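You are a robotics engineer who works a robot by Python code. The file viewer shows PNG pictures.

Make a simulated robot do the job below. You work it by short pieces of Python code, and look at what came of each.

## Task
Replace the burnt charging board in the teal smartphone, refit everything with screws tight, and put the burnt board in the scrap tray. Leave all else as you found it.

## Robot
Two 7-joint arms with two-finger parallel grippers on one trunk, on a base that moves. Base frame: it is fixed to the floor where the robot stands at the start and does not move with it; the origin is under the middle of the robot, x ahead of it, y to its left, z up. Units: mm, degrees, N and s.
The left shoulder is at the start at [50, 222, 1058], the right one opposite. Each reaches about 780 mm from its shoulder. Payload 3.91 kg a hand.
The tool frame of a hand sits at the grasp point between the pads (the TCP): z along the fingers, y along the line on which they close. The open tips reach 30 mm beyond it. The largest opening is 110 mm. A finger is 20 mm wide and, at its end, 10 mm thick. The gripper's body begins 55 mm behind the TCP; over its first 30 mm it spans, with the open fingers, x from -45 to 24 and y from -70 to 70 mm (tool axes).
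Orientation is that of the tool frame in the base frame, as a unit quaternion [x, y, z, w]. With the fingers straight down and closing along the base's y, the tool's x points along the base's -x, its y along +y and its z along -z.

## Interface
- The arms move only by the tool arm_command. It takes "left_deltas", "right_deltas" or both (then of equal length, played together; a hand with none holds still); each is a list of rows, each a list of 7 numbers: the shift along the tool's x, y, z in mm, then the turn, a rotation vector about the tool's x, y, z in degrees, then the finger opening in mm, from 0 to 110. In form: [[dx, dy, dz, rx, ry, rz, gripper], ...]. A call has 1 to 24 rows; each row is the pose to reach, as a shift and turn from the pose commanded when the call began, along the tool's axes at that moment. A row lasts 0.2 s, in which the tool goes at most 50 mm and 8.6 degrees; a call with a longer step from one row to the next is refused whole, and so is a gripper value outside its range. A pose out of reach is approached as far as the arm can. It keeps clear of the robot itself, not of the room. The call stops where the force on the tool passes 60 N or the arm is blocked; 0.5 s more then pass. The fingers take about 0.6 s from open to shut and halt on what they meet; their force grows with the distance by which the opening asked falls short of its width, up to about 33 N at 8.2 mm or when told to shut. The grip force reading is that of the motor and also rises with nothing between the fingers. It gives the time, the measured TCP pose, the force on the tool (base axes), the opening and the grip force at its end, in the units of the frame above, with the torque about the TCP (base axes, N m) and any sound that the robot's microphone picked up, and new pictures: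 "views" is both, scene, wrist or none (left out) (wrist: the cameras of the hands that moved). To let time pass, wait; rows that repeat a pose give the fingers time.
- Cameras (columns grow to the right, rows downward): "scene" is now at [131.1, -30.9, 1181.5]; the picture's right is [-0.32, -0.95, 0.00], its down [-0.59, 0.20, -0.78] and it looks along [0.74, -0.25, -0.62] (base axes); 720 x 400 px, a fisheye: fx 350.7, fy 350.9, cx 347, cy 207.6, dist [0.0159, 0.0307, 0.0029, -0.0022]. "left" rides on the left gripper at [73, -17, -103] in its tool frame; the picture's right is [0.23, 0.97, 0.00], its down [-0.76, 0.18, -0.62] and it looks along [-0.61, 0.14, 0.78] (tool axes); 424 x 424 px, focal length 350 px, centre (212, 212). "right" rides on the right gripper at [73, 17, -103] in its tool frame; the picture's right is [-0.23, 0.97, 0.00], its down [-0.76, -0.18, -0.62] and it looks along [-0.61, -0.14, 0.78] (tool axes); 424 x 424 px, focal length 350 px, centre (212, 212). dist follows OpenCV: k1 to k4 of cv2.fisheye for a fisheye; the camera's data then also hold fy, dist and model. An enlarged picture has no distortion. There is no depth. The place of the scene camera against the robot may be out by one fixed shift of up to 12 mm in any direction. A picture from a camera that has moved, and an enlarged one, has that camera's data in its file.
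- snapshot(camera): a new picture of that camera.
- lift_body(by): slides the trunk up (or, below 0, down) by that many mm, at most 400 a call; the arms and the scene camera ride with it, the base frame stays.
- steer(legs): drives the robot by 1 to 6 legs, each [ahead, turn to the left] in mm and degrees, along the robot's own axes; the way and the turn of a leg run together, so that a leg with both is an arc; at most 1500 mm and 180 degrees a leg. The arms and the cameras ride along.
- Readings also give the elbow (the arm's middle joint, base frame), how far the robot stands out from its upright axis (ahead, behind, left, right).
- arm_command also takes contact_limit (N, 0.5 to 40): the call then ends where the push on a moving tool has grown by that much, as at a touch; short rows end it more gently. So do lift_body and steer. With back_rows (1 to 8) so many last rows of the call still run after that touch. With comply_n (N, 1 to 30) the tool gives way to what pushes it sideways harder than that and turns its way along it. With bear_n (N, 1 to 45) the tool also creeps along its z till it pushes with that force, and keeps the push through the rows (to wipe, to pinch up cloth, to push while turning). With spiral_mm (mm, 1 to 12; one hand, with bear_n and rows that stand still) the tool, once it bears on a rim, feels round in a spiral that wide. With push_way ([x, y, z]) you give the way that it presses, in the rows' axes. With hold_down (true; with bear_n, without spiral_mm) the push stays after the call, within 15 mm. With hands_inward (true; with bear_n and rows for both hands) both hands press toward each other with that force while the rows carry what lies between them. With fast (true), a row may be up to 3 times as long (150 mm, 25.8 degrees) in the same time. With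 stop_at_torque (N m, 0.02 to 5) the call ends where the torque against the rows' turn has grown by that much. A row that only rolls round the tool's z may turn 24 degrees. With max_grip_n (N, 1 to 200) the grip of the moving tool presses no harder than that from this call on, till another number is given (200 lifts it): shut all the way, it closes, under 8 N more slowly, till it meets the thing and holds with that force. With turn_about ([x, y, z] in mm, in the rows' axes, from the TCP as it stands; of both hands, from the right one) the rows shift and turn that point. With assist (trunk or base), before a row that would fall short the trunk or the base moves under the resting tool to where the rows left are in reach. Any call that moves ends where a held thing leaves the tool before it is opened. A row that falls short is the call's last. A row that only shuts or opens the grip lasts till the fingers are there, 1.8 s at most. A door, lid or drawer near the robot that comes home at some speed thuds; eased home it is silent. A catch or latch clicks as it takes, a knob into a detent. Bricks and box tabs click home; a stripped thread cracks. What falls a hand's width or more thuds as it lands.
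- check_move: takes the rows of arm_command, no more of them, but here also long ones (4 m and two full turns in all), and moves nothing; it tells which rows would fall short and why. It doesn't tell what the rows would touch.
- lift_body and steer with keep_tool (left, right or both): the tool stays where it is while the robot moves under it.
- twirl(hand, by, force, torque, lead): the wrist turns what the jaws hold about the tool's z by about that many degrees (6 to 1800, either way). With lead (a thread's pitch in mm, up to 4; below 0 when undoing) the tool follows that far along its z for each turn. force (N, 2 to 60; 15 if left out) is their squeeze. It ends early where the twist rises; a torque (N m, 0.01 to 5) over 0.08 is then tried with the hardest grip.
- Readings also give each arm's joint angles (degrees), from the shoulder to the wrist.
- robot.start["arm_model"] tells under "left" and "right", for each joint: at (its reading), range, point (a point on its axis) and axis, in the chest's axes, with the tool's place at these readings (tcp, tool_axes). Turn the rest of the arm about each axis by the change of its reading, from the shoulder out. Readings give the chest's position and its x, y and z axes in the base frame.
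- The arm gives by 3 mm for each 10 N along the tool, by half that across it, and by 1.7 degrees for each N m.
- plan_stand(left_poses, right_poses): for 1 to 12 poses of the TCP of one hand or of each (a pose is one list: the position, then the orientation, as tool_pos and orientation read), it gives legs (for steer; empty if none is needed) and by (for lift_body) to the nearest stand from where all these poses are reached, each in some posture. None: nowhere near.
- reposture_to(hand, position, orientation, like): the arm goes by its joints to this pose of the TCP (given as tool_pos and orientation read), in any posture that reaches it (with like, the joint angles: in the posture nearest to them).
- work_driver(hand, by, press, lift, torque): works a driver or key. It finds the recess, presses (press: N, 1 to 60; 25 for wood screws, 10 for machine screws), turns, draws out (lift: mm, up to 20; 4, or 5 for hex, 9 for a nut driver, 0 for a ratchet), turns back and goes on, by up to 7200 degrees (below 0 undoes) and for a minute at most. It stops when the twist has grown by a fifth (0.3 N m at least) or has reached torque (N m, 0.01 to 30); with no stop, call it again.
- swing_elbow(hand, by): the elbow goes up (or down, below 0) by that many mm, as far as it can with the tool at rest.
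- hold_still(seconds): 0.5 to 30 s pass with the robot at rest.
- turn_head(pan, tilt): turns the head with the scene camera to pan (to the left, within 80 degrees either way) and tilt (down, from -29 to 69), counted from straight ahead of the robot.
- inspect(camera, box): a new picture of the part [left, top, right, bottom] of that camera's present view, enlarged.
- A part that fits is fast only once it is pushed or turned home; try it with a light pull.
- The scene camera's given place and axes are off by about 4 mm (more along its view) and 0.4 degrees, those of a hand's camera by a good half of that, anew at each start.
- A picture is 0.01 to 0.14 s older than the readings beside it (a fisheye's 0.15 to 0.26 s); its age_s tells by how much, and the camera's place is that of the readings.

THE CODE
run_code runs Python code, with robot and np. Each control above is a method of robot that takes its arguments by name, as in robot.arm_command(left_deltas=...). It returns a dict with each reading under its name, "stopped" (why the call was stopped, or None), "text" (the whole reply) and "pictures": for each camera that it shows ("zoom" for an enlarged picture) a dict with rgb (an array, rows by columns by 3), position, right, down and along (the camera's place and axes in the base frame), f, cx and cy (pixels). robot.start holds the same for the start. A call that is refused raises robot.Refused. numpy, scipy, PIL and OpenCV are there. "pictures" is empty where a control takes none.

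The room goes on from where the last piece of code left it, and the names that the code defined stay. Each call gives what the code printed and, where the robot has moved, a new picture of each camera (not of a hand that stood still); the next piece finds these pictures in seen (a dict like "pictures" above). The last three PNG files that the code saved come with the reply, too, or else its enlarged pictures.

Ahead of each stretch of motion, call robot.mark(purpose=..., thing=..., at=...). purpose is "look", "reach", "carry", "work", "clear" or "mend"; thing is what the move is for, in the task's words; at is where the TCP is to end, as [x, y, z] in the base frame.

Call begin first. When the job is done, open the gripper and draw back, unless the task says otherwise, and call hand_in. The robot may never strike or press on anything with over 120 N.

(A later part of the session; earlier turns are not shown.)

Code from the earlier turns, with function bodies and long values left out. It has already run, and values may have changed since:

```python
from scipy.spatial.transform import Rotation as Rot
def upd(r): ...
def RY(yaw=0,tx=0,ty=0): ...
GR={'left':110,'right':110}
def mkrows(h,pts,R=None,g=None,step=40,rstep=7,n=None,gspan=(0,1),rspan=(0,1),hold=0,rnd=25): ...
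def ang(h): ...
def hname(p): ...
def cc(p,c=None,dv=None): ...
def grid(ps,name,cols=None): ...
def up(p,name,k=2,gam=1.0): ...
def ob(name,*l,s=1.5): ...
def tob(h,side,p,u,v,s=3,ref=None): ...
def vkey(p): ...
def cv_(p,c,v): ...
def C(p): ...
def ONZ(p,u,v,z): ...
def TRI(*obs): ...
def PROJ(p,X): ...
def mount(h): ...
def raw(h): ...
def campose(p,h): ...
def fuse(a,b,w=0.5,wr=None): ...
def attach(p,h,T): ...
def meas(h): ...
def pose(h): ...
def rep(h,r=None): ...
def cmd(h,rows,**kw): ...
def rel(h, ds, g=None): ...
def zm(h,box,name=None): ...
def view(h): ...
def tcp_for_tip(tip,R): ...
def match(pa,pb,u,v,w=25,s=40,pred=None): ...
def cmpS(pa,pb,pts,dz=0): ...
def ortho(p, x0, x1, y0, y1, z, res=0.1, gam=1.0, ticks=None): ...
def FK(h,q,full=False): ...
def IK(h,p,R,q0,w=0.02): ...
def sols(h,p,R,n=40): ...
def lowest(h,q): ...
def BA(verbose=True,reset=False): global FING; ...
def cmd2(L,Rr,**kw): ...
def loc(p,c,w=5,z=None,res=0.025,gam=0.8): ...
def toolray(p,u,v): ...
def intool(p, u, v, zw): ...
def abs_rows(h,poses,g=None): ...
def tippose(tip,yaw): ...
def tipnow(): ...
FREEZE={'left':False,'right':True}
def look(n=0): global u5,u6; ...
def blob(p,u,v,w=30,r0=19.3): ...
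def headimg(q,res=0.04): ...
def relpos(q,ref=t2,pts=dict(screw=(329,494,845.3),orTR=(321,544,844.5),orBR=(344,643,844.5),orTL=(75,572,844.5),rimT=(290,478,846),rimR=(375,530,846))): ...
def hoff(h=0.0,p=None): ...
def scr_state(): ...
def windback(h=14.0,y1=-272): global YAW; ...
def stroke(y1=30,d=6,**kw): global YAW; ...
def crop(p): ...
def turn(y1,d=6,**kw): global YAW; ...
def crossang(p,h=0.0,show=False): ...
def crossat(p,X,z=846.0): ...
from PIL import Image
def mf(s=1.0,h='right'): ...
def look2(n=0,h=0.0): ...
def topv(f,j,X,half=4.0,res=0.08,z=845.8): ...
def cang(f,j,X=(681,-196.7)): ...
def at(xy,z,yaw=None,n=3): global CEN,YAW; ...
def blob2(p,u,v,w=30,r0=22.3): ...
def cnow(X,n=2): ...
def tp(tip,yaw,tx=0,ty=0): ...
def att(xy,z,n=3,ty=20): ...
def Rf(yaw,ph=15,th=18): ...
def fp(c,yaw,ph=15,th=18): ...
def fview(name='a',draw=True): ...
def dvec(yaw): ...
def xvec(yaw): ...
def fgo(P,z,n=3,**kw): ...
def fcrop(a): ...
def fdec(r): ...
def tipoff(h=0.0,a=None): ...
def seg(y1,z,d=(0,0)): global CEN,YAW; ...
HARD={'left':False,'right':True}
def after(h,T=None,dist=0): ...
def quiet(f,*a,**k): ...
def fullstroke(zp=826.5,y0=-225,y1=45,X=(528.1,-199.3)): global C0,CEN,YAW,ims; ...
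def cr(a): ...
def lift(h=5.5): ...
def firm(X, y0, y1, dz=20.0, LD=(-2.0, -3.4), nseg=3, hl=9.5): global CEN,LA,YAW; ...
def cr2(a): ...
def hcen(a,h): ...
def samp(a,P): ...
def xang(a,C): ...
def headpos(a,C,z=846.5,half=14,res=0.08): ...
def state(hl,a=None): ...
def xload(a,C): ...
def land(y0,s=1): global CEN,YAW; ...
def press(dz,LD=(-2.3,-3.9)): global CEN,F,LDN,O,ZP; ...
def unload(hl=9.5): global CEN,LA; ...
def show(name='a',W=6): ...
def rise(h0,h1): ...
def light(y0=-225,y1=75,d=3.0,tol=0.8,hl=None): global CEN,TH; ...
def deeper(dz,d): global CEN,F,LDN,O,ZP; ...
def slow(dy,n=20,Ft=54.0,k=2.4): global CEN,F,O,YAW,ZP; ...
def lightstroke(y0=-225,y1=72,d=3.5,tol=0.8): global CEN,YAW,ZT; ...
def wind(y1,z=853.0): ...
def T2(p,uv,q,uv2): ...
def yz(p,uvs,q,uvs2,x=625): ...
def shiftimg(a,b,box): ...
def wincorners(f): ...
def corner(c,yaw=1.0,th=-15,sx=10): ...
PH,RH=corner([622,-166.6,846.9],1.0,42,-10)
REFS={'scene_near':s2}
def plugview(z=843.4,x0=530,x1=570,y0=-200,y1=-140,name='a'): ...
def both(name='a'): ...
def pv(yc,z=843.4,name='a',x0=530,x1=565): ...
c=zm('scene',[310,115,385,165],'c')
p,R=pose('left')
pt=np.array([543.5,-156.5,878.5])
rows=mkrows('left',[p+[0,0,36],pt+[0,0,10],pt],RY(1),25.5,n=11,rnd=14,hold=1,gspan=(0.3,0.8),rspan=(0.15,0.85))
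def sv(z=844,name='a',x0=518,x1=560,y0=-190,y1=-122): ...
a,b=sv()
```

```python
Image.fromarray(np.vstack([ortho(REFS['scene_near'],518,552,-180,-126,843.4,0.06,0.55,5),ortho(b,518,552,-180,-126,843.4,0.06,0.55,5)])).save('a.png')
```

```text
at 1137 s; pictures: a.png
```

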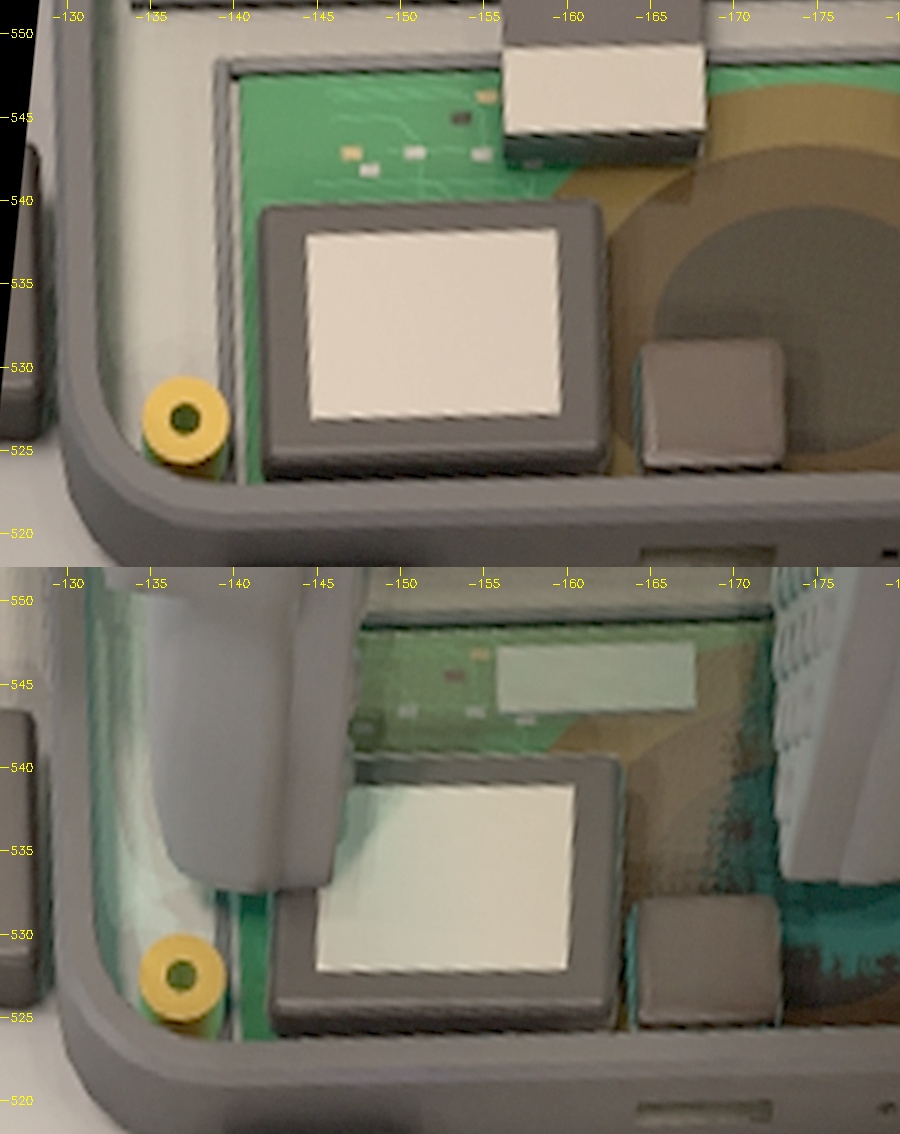

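```python
robot.mark(purpose='reach',thing='speaker',at=[543.7,-154,871.5])
r=cmd('left',rel('left',[[0,0.6,1.2],[0.4,1.5,2.0],[1.0,3.5,2.0],[1.5,5.2,2.0],[1.5,5.8,2.0],[1.5,5.8,2.0],[1.5,5.8,2.0]]))
a,b=sv(843.4)
```

```text
left read [ 542.8 -155.1  876.4] [ 0.92 -0.11 -0.  ] F [0.1, -1.3, -0.2] T [0.02, 0.02, -0.04] gap 25.0 gf 0.0 t 1138.4 stopped: None
   > left_mean force: [-0.03, -0.17, -0.16]
   > right_mean force: [-0.2, 0.35, -0.34]
at 1138 s; pictures: scene, left, a.png
```

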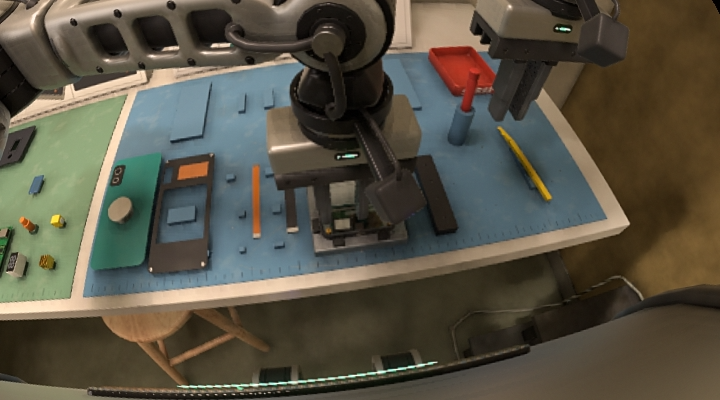

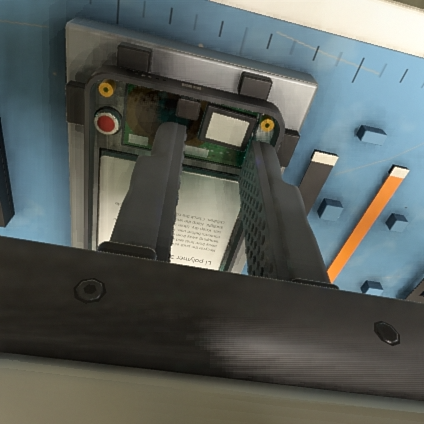

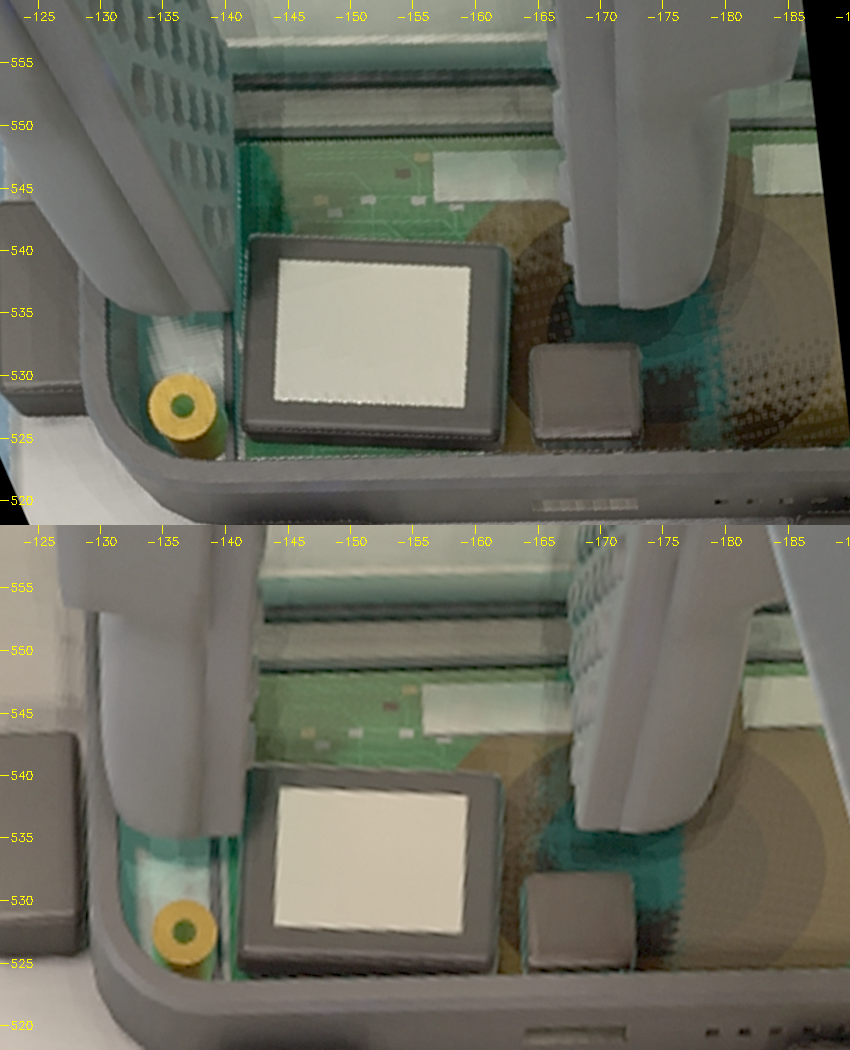

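```python
r=cmd('left',rel('left',[[0.5,0.6,0],[0.5,0.9,-0.3],[0.5,0.9,-0.3]]))
r=cmd('left',rel('left',[[0,0,z] for z in (-0.8,-1.6,-2.3,-3,-3.7,-4.4,-5.1,-5.8)]),contact_limit=2.5)
a,b=sv(843.4)
```

```text
left read [ 543.6 -153.6  875.8] [ 0.92 -0.23 -0.  ] F [0.8, -2.5, 0.4] T [-0.08, 0.01, -0.03] gap 24.7 gf 0.1 t 1139.1 stopped: None
left read [ 543.6 -153.5  875.8] [ 0.92 -0.23 -0.  ] F [0.8, -3.0, -0.2] T [-0.07, 0.03, 0.0] gap 24.7 gf 0.0 t 1140.1 stopped: stopped in row 2 (left hand): the force on the tool changed by as much as was asked; the commanded pose now lies on the row's line, as far along as the tool got
   > stopped in row 2 (left hand): the force on the tool changed by as much as was asked; the commanded pose now lies on the row's line, as far along as the tool got
   est [ 544.41 -153.53  875.49]
at 1140 s; pictures: scene, a.png
```

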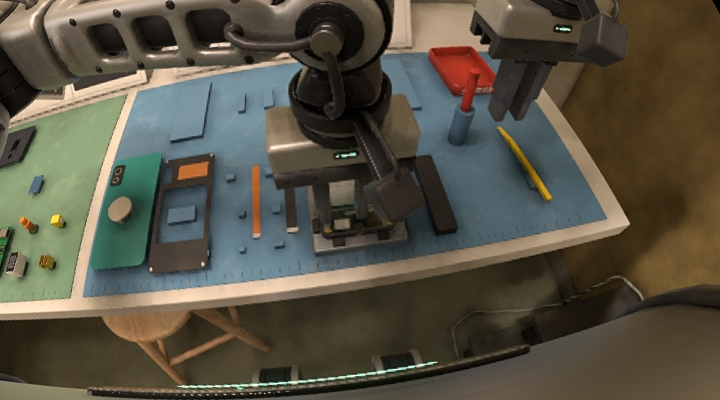

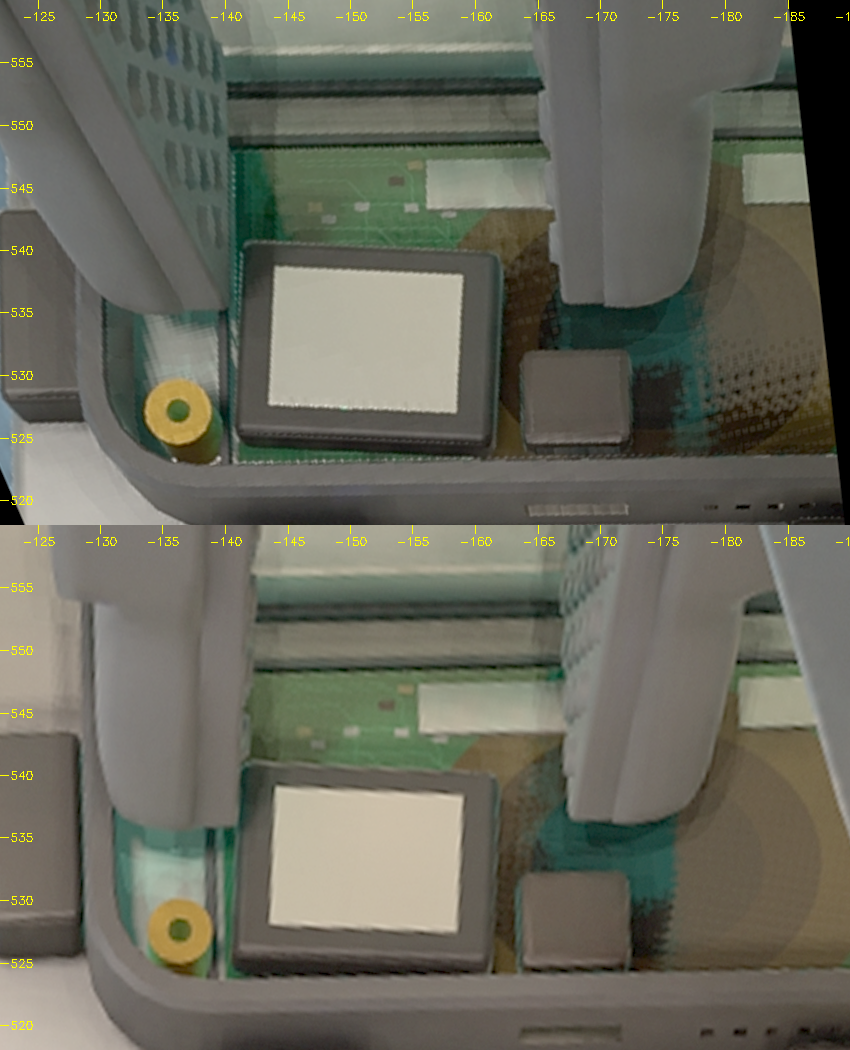

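```python
r=cmd('left',rel('left',[[0,-0.5,-0.3],[0,-0.7,-1.0],[0,-0.7,-1.8],[0,-0.7,-2.5],[0,-0.7,-2.5],[0,-0.7,-2.5]]))
a,b=sv(843.4)
```

```text
left read [ 545.2 -152.8  873.3] [ 1.03  0.   -0.11] F [-0.4, -1.1, 2.7] T [0.0, 0.05, -0.02] gap 24.9 gf 0.1 t 1141.4 stopped: None
   > left_mean force: [-0.48, -1.02, 2.67]
   > right_mean force: [0.33, 0.18, 0.47]
at 1141 s; pictures: scene, a.png
```

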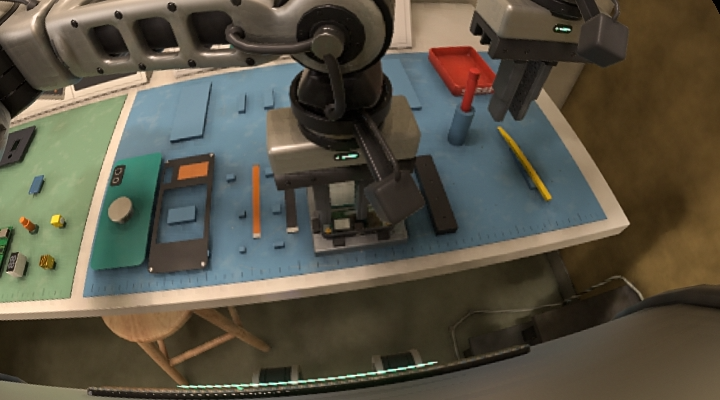

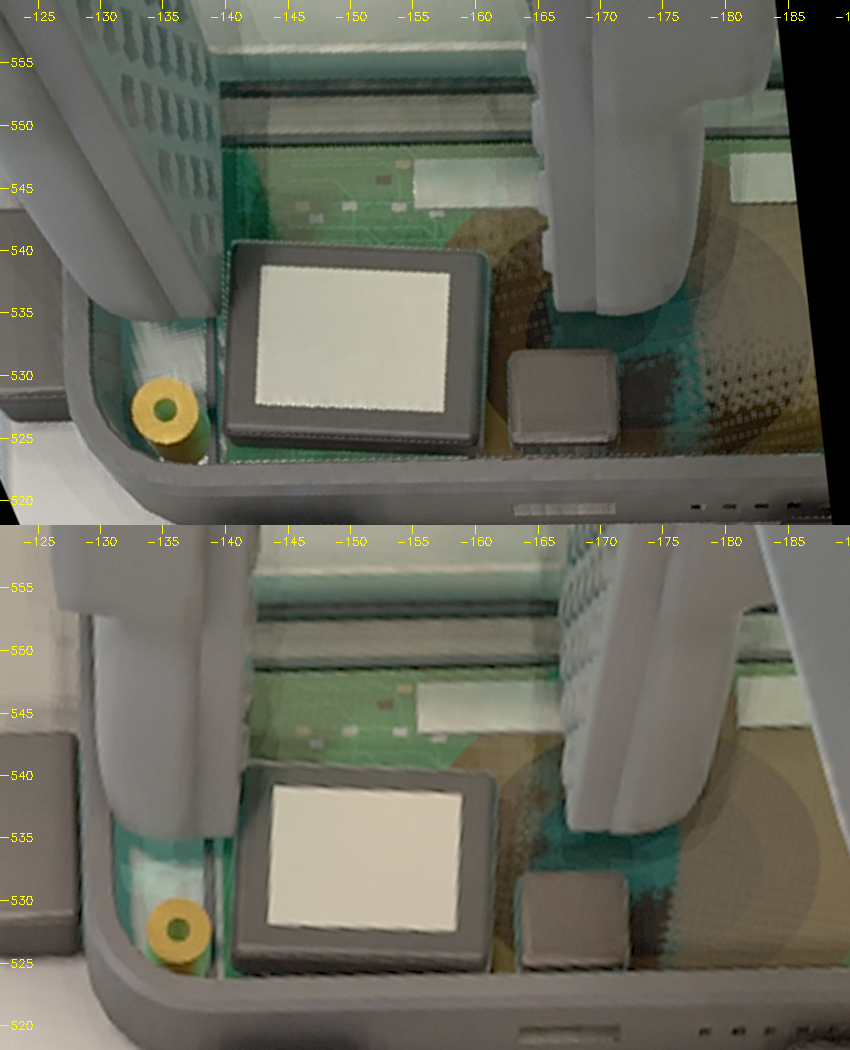

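```python
robot.mark(purpose='mend',thing='speaker',at=[544.5,-154,871.5])
r=cmd('left',rel('left',[[0,-0.8,0.1],[0,-1.8,0.1],[0,-2.6,0.1],[0,-2.6,0.1],[0,-2.6,0.1]]))
a,b=sv(843.4)
```

```text
left read [ 545.  -155.9  873.8] [ 1.15  0.23 -0.11] F [-0.1, 1.6, 2.7] T [0.08, 0.03, 0.02] gap 25.4 gf 0.2 t 1142.5 stopped: None
   > left_mean force: [0.3, 1.45, 3.52]
   > right_mean force: [-0.24, 0.06, -0.1]
at 1143 s; pictures: scene, a.png
```

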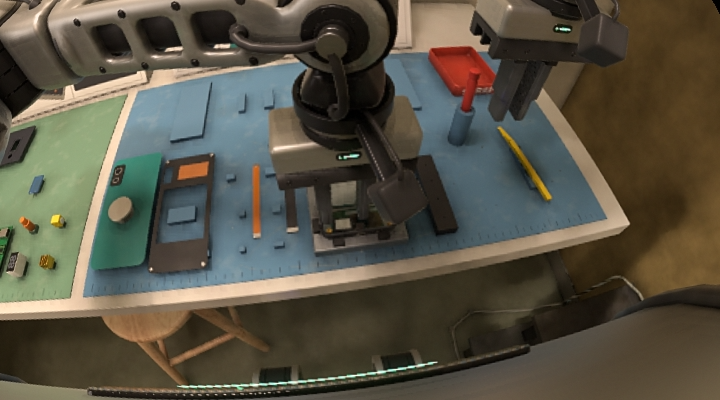

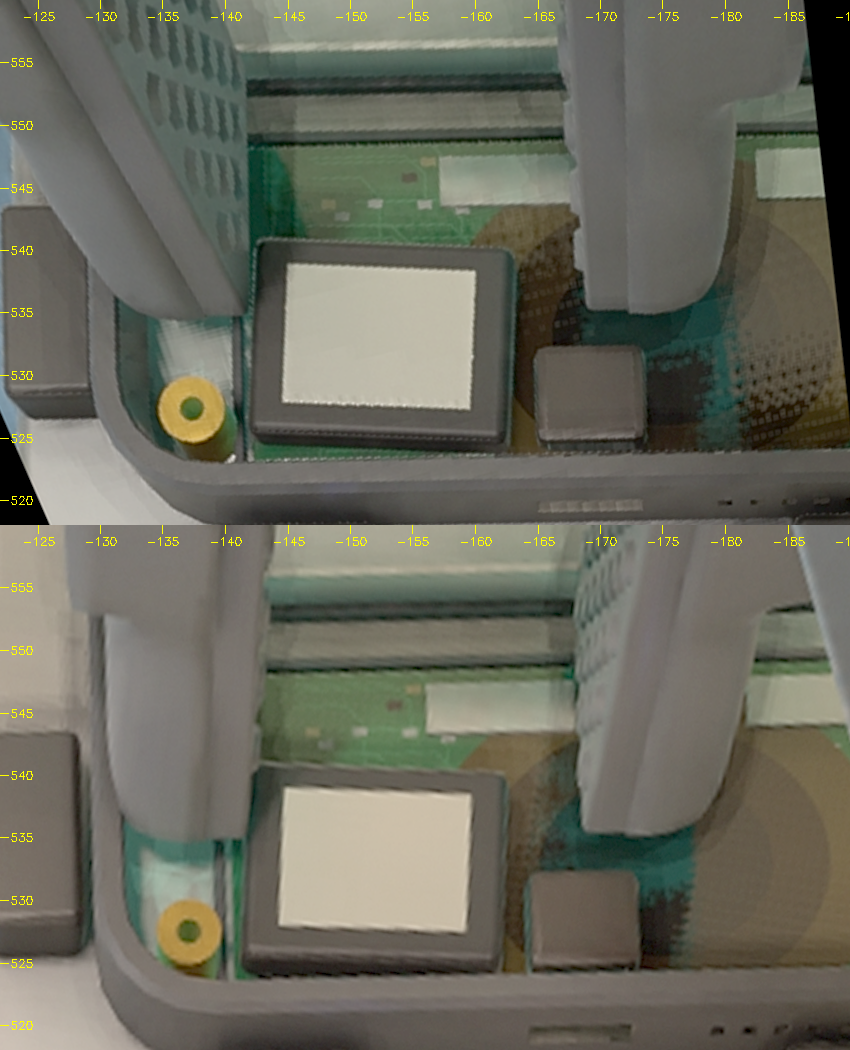

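```python
r=cmd('left',rel('left',[[0,-0.6,0.3],[0,-1.2,0.4],[0,-1.7,0.4],[0,-1.7,0.4],[0,-1.7,0.4]]))
a,b=sv(843.4)
```

```text
left read [ 543.6 -158.2  874.7] [0.92 0.   0.  ] F [0.3, 0.3, -0.3] T [0.02, 0.0, 0.01] gap 25.0 gf 0.0 t 1143.6 stopped: None
   > left_mean force: [-0.05, 0.4, 0.05]
   > right_mean force: [-0.49, -0.33, -0.49]
at 1144 s; pictures: scene, left, a.png
```

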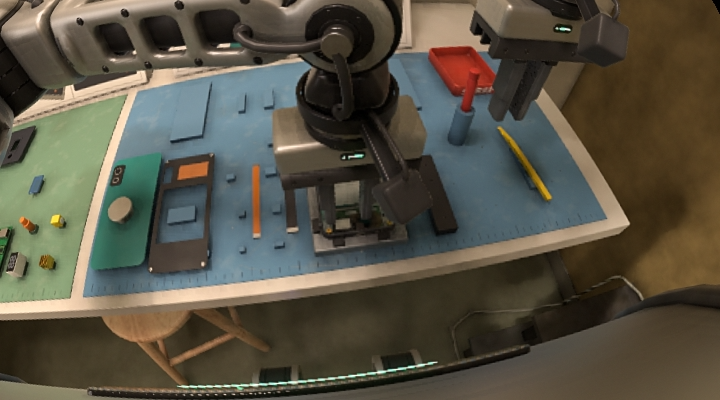

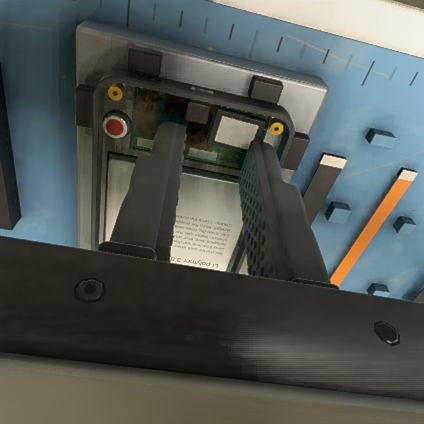

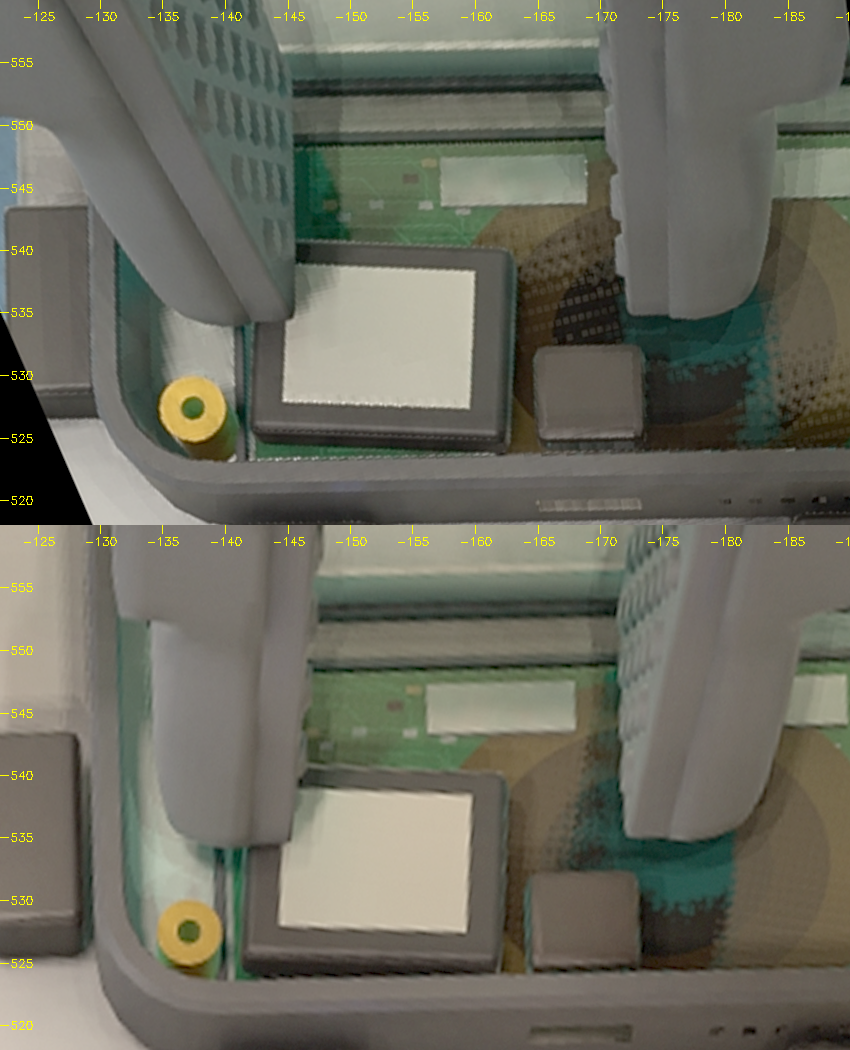

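```python
r=cmd('left',rel('left',[[0,0,1.2],[1.5,1.2,1.6],[4,3.4,1.6],[5.7,4.8,1.4],[5.7,5.0,1.0],[5.7,5.0,0.3],[5.7,5.0,-0.5],[5.7,5.0,-1.3],[5.7,5.0,-1.3],[5.7,5.0,-1.3]]))
a,b=sv(843.4)
```

```text
left read [ 550.3 -154.9  873.8] [ 1.15 -0.23 -0.  ] F [-0.5, -3.6, 4.2] T [0.0, 0.03, 0.0] gap 25.0 gf 0.1 t 1145.7 stopped: None
   > left_mean force: [-0.41, -2.4, 4.35]
   > right_mean force: [0.09, -0.34, 0.09]
at 1146 s; pictures: scene, left, a.png
```

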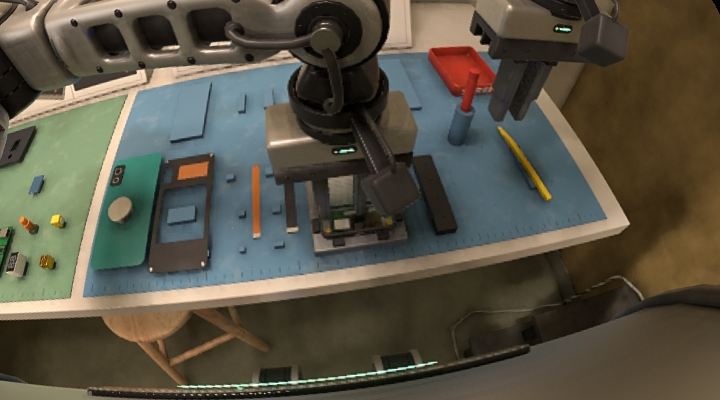

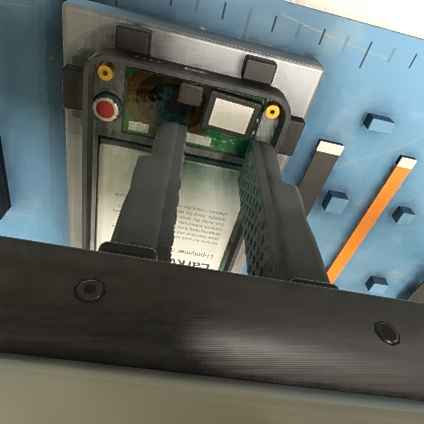

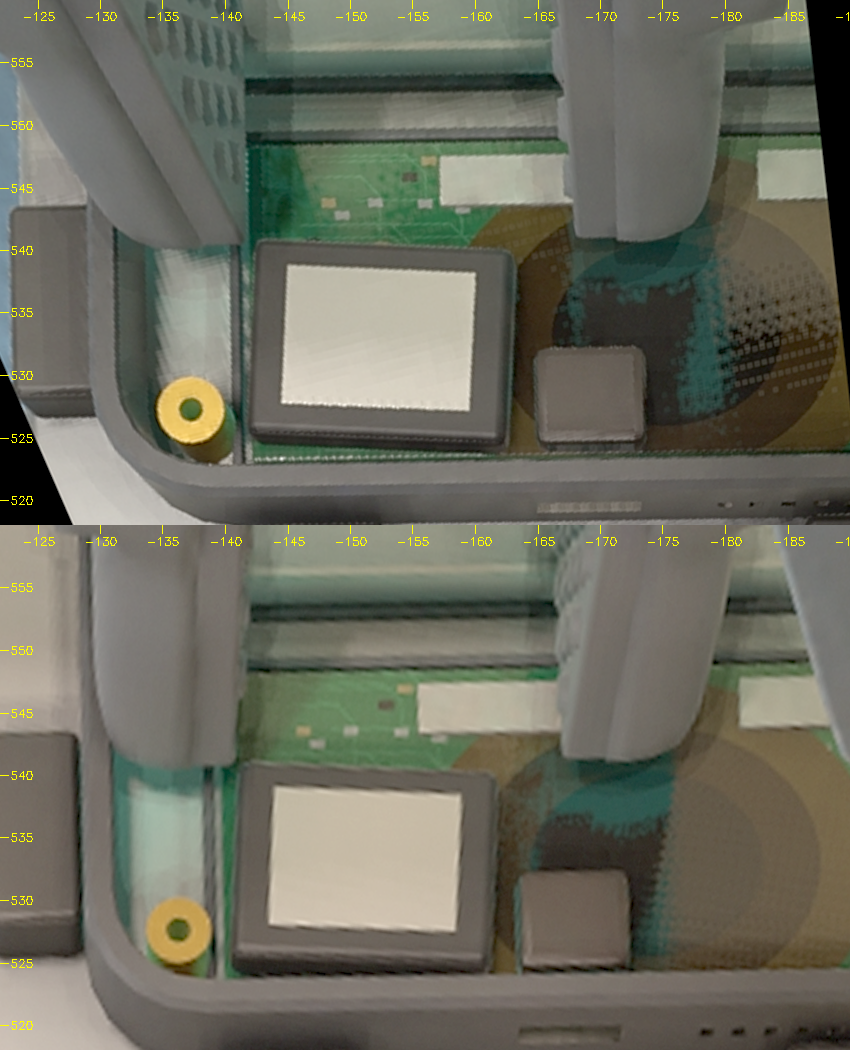

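```python
r=cmd('left',rel('left',[[0,-1,2.0],[-2.5,-3.1,2.5],[-3.5,-3.3,1.6],[-3.5,-3.3,0.9]]))
r=cmd('left',rel('left',[[0,0,0],[0,0,0],[0,0,0],[0,-1,0],[0,-2,0],[0,-3,0],[0,-4,0],[0,-4.6,0],[0,-4.6,0]]),bear_n=3)
a,b=sv(843.4)
```

```text
left read [ 547.1 -157.3  874.1] [0.92 0.   0.  ] F [-0.5, -0.2, 2.4] T [0.06, 0.03, 0.01] gap 25.0 gf 0.4 t 1146.8 stopped: None
left read [ 546.8 -160.9  875.2] [0.92 0.23 0.  ] F [0.6, 1.6, 2.2] T [0.14, 0.03, -0.05] gap 25.4 gf 1.0 t 1148.8 stopped: None
   est [ 546.93 -160.03  874.66]
at 1149 s; pictures: scene, left, a.png
```

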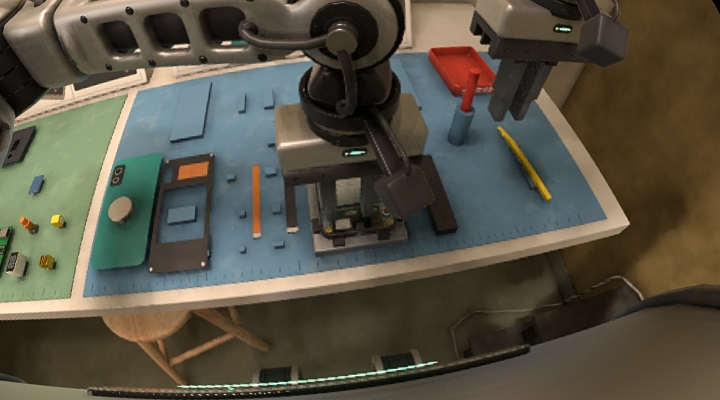

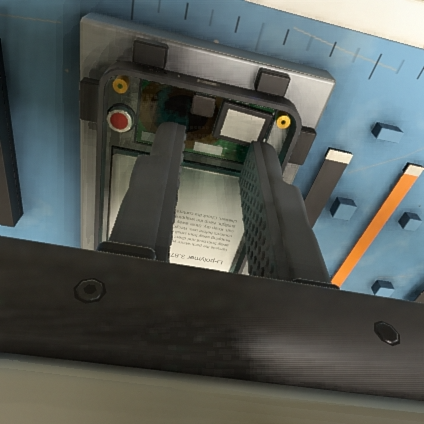

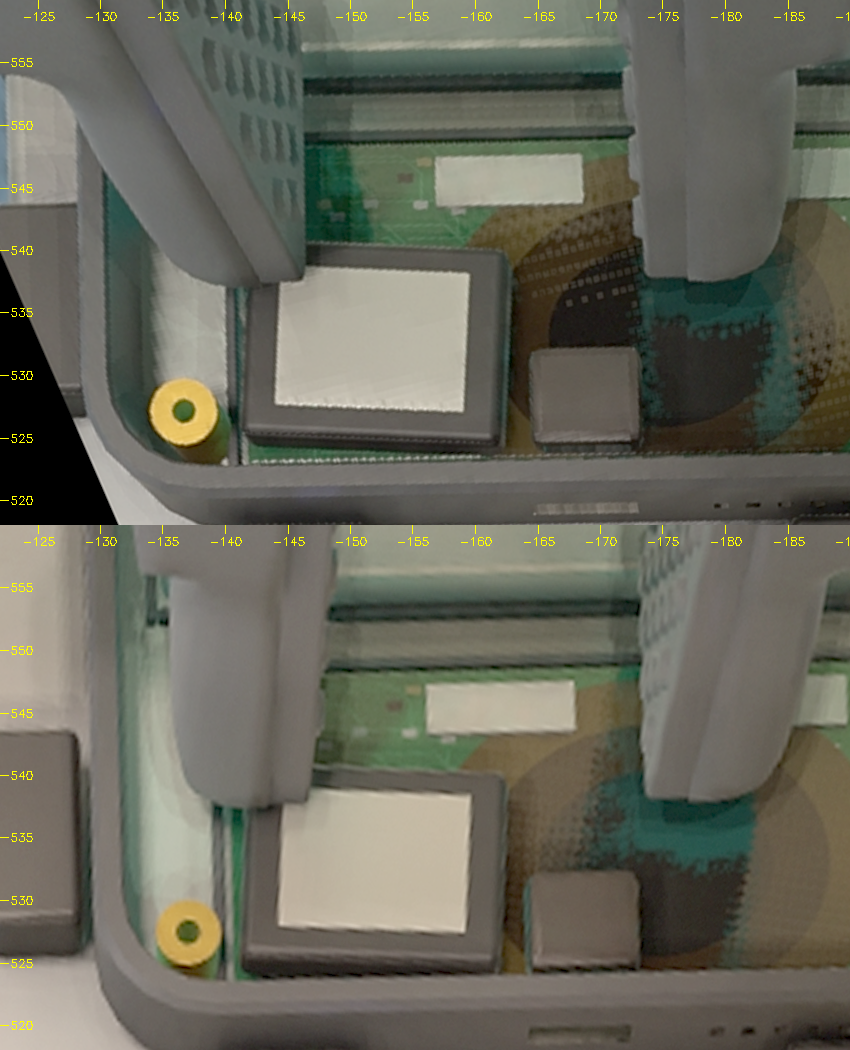

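```python
robot.mark(purpose='mend',thing='burnt charging board with speaker',at=[546.6,-162,872])
p,R=pose('left')
r=cmd('left',rel('left',[[0,0.3,1.5],[0,0.6,4]]))
pl,Rl=corner([544.8,-162.4,847.5],1.0,-15)
p,R=pose('left')
L=mkrows('left',[p+[0,0,6],pl],Rl,16.5,n=8,rnd=3)
Rr=mkrows('right',[[596,-325,990],[645,-235,980],[648,-167,915],PH+[1.5,-0.3,4]],RH,66,n=16,rspan=(0.05,0.6),gspan=(0.3,0.7),hold=1)
FREEZE['left']=False;HARD['left']=False
r=cmd2(L,Rr)
b=view('right');up(b,'b',2,0.7)
a,b=plugview(840.5)
```

```text
left read [ 546.9 -161.2  875.2] [ 1.03 -0.12  0.11] F [0.4, -0.7, -0.2] T [0.01, -0.01, 0.01] gap 25.1 gf 0.1 t 1149.6 stopped: None
left read [ 546.1 -164.2  877.8] [  1.18  -0.19 -14.82] F [0.2, 0.4, 0.0] T [-0.02, 0.0, -0.01] gap 19.1 gf 0.0 t 1153.0 stopped: None
   meas-cmd [-0.23 -1.58 -1.75] est [ 546.58 -163.03  878.18] [  1.12  -0.08 -14.91]
right read [ 635.3 -167.5  880.5] [ 0.94 -0.11 41.94] F [0.3, -0.3, -0.4] T [-0.01, -0.02, 0.0] gap 66.3 gf 0.0 t 1153.0 stopped: None
   meas-cmd [-0.4  -0.89  1.04] est [ 635.92 -167.56  880.45] [ 0.96 -0.06 41.98]
at 1153 s; pictures: scene, right, left, b.png, a.png
```

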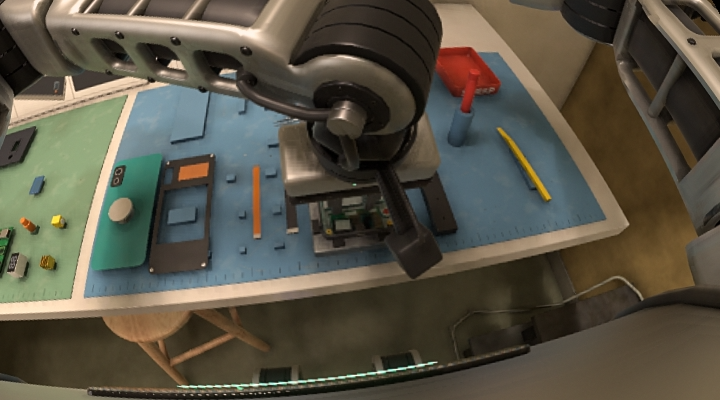

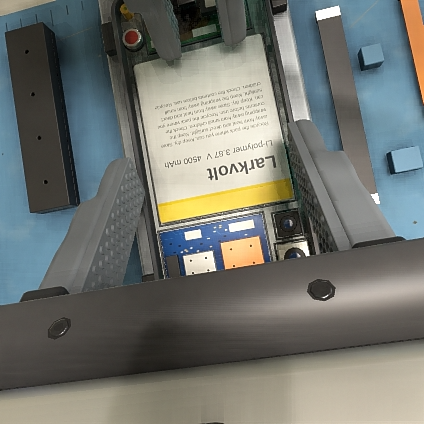

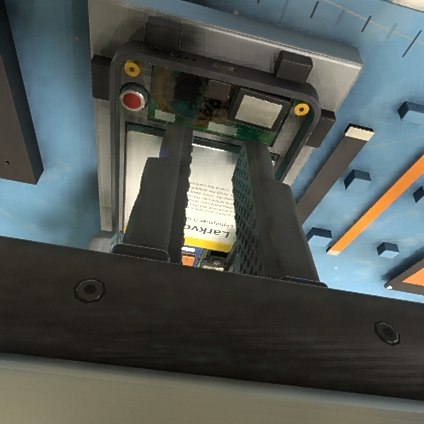

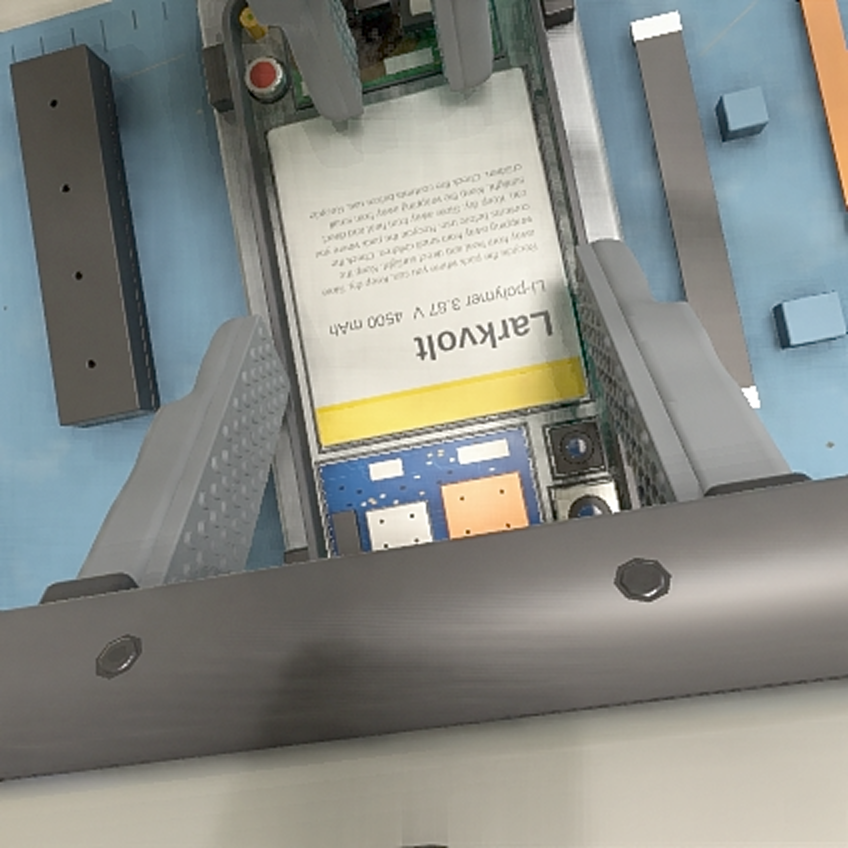

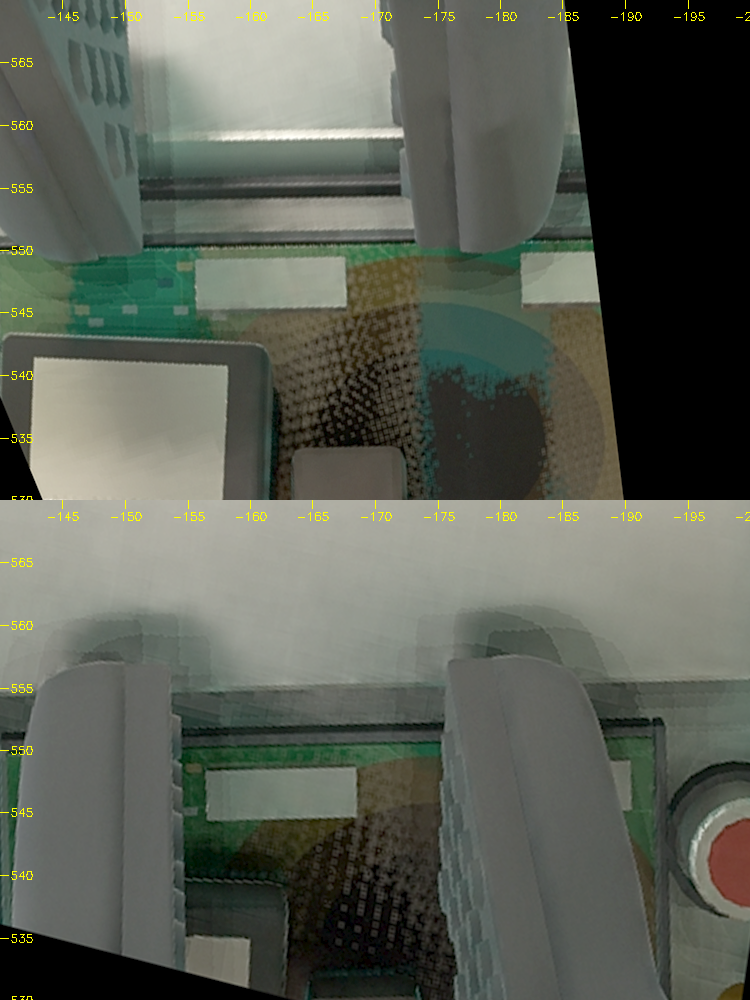

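```python
FREEZE['left']=True;HARD['left']=True
pt,Rt=corner([545.0,-161.9,840.5],1.0,-15)
r=cmd('left',abs_rows('left',[(pt+[0,0,z],Rt) for z in (4,2.2,1.2,0.5,-0.2,-0.9,-1.6,-2.3)]),contact_limit=2.5)
p,R=pose('left');print('corner',p+R.apply([10,0,30]))
robot.mark(purpose='work',thing='teal smartphone (hold it down)',at=[634.6,-167,876])
p,R=pose('right');c=p+R.apply([-10,0,30]);R2=Rot.from_euler('x',-1.0,degrees=True)*R;p2=c-R2.apply([-10,0,30])
r=cmd('right',abs_rows('right',[(p2+[-0.5,0.3,-2.5],R2),(p2+[-0.7,0.3,-5.5],R2),(p2+[-1,0,-8],R2)]))
p,R=pose('right');pw=[float(v) for v in R.inv().apply([0,0,-1])]
r=cmd('right',[[0,0,0,0,0,0,GR['right']]]*6,bear_n=22,hold_down=True,push_way=pw)
a,b=plugview(840.5)
```

```text
left read [ 546.7 -161.9  871.2] [  0.84  -0.24 -14.95] F [0.0, -0.2, 0.5] T [0.01, -0.02, -0.03] gap 17.7 gf 0.1 t 1155.2 stopped: stopped in row 8 (left hand): the force on the tool changed by as much as was asked; the commanded pose now lies on the row's line, as far along as the tool got
   > stopped in row 8 (left hand): the force on the tool changed by as much as was asked; the commanded pose now lies on the row's line, as far along as the tool got
   est [ 547.07 -161.61  871.77]
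corner [ 545.13 -161.89  840.21]
right read [ 634.7 -167.3  874.6] [ 0.14 -0.91 42.09] F [-0.3, -0.5, 5.4] T [-0.09, 0.08, 0.04] gap 66.3 gf 0.0 t 1156.1 stopped: None
   meas-cmd [ 0.14 -0.22  1.96] est [ 634.92 -167.05  872.45] [ 0.29 -0.8  41.98]
right read [ 635.3 -166.5  874.4] [ 0.05 -1.13 42.56] F [-0.7, -2.5, 24.2] T [-0.36, 0.34, -0.04] gap 66.3 gf 0.0 t 1157.5 stopped: None
   > left_mean force: [0.09, -0.05, 0.08]
   > right_mean force: [-0.79, -1.53, 18.9]
   > right_still pressing with: 22
   est [ 635.6  -167.02  874.48]
at 1158 s; pictures: scene, right, left, a.png
```

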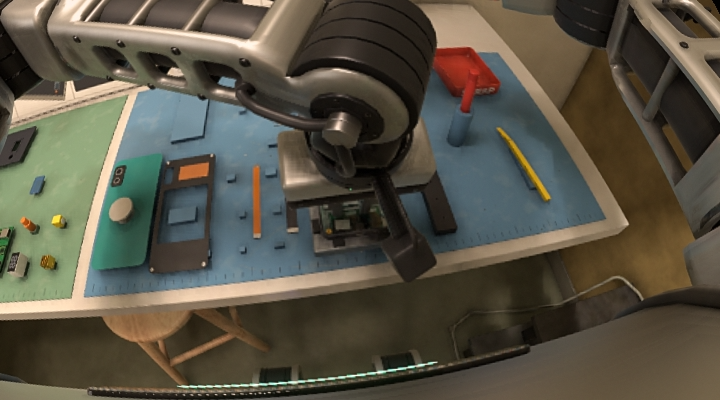

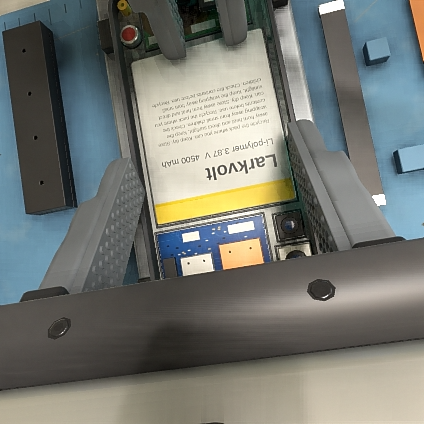

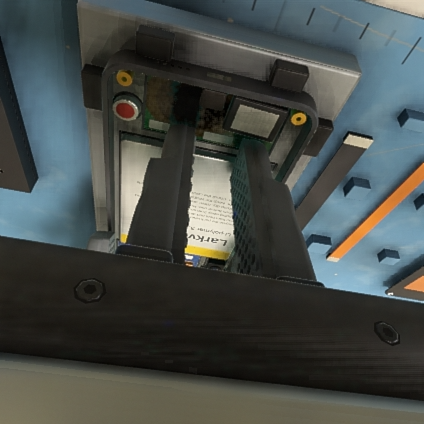

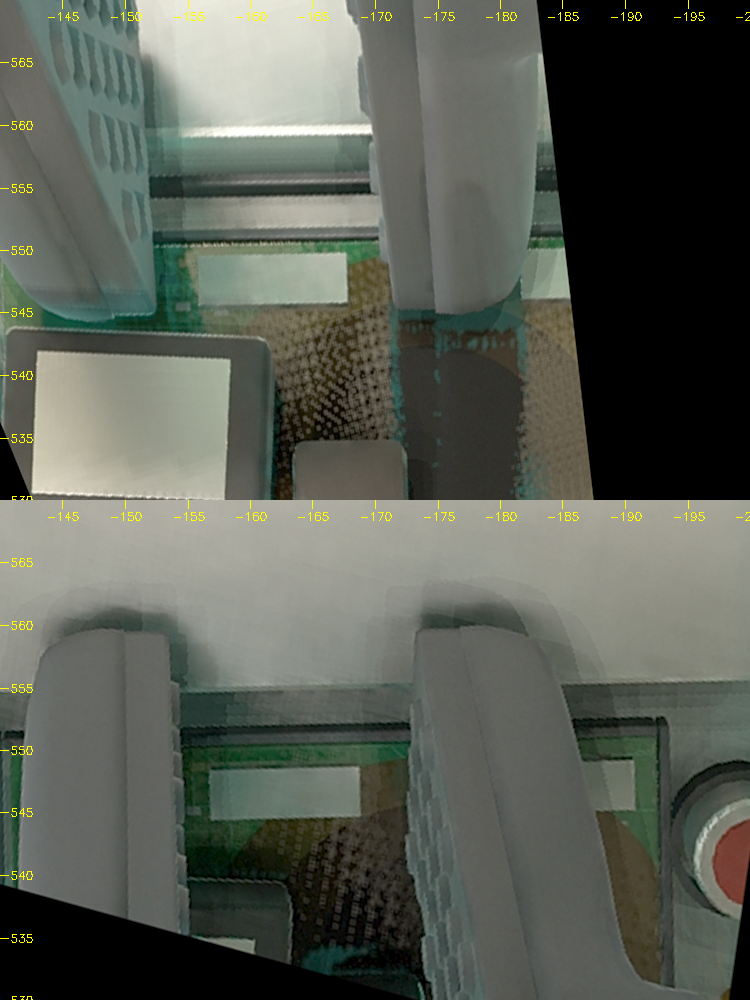

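```python
robot.mark(purpose='work',thing='burnt charging board with speaker',at=[547.6,-161.8,876])
r=cmd('left',rel('left',[[0.6,0.1,-0.2]]*6,0),max_grip_n=20)
a,b=plugview(840.5)
```

```text
left read [ 545.8 -161.2  871.6] [  0.86  -0.35 -15.18] F [0.9, 1.0, 1.4] T [0.03, -0.01, -0.06] gap 1.4 gf 0.0 t 1159.3 stopped: None
   > left_mean force: [0.01, 0.46, 1.59]
   > right_mean force: [-1.11, -1.86, 22.82]
   > right_still pressing with: 22
at 1159 s; pictures: scene, left, a.png
```

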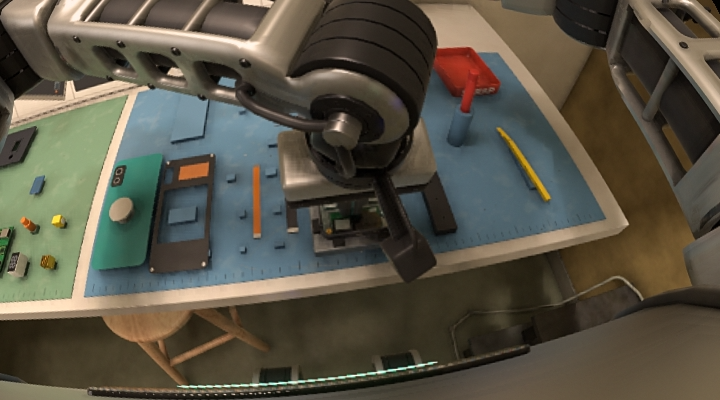

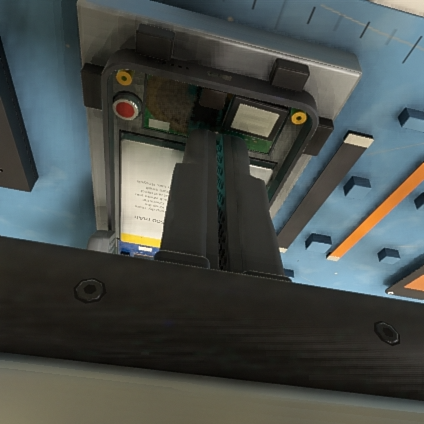

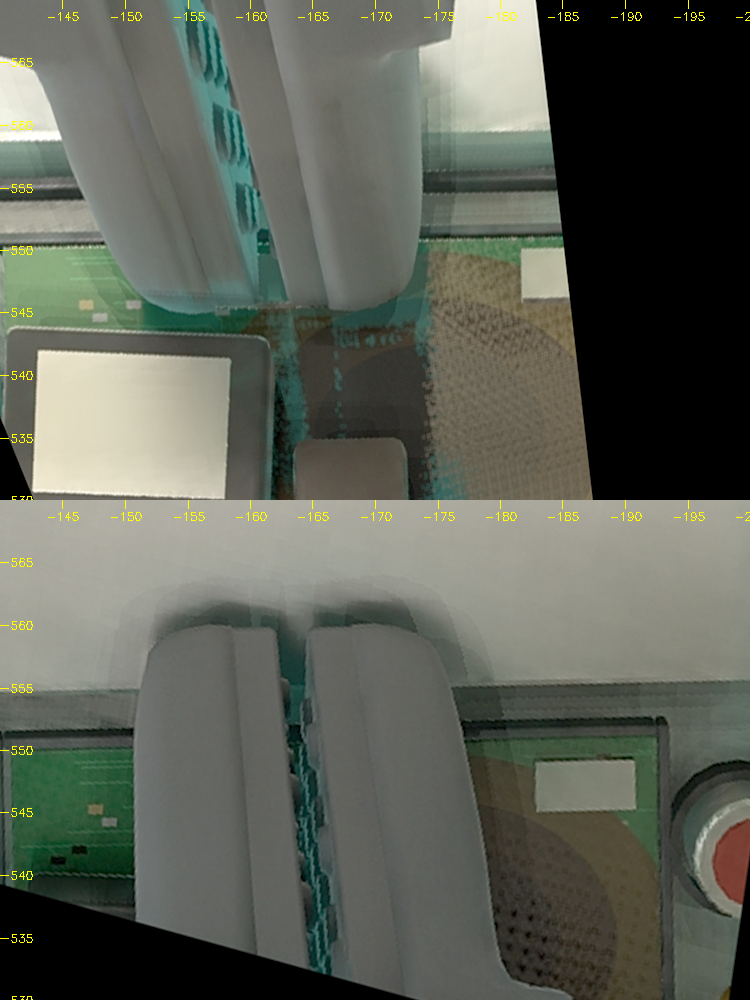

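```python
robot.mark(purpose='mend',thing='burnt charging board with speaker',at=[543.4,-161.8,871])
p,R=pose('left');c=p+R.apply([10,0,30]);print(c)
c0=c+[-0.9,0,0]
seq=[corner(c+[0,0,1.5],1.0,-16.5),corner(c0+[0,0,1.8],1.0,-19),corner(c0+[0,0,1.5],1.0,-21),corner(c0+[0,0,1.2],1.0,-21),corner(c0+[0,0,1.2],1.0,-21)]
rows=abs_rows('left',seq,17)
print(robot.check_move(left_deltas=rows)['text'])
r=cmd('left',rows)
r=cmd('left',rel('left',[[0,0,z] for z in (-0.6,-1.2,-1.8,-2.4,-3,-3.6,-4.2)]),contact_limit=2.5)
p,R=pose('left');print('corner',p+R.apply([10,0,30]))
a,b=plugview(840.5)
```

```text
[ 545.73 -161.79  840.01]
every row is in reach
left read [ 542.  -162.9  872.5] [  1.08  -0.15 -21.21] F [-0.4, -0.6, 0.0] T [0.02, 0.02, 0.01] gap 16.9 gf 0.1 t 1160.8 stopped: None
   > right_still pressing with: 22
left read [ 542.3 -164.6  871.9] [  1.08  -0.15 -21.21] F [0.2, -0.1, -0.8] T [-0.01, -0.02, -0.01] gap 16.9 gf 0.1 t 1162.0 stopped: stopped in row 3 (left hand): the force on the tool changed by as much as was asked; the commanded pose now lies on the row's line, as far along as the tool got
   > right_still pressing with: 22
   > stopped in row 3 (left hand): the force on the tool changed by as much as was asked; the commanded pose now lies on the row's line, as far along as the tool got
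   est [ 542.45 -163.37  871.94]
corner [ 543.98 -163.66  840.36]
at 1162 s; pictures: scene, left, a.png
```

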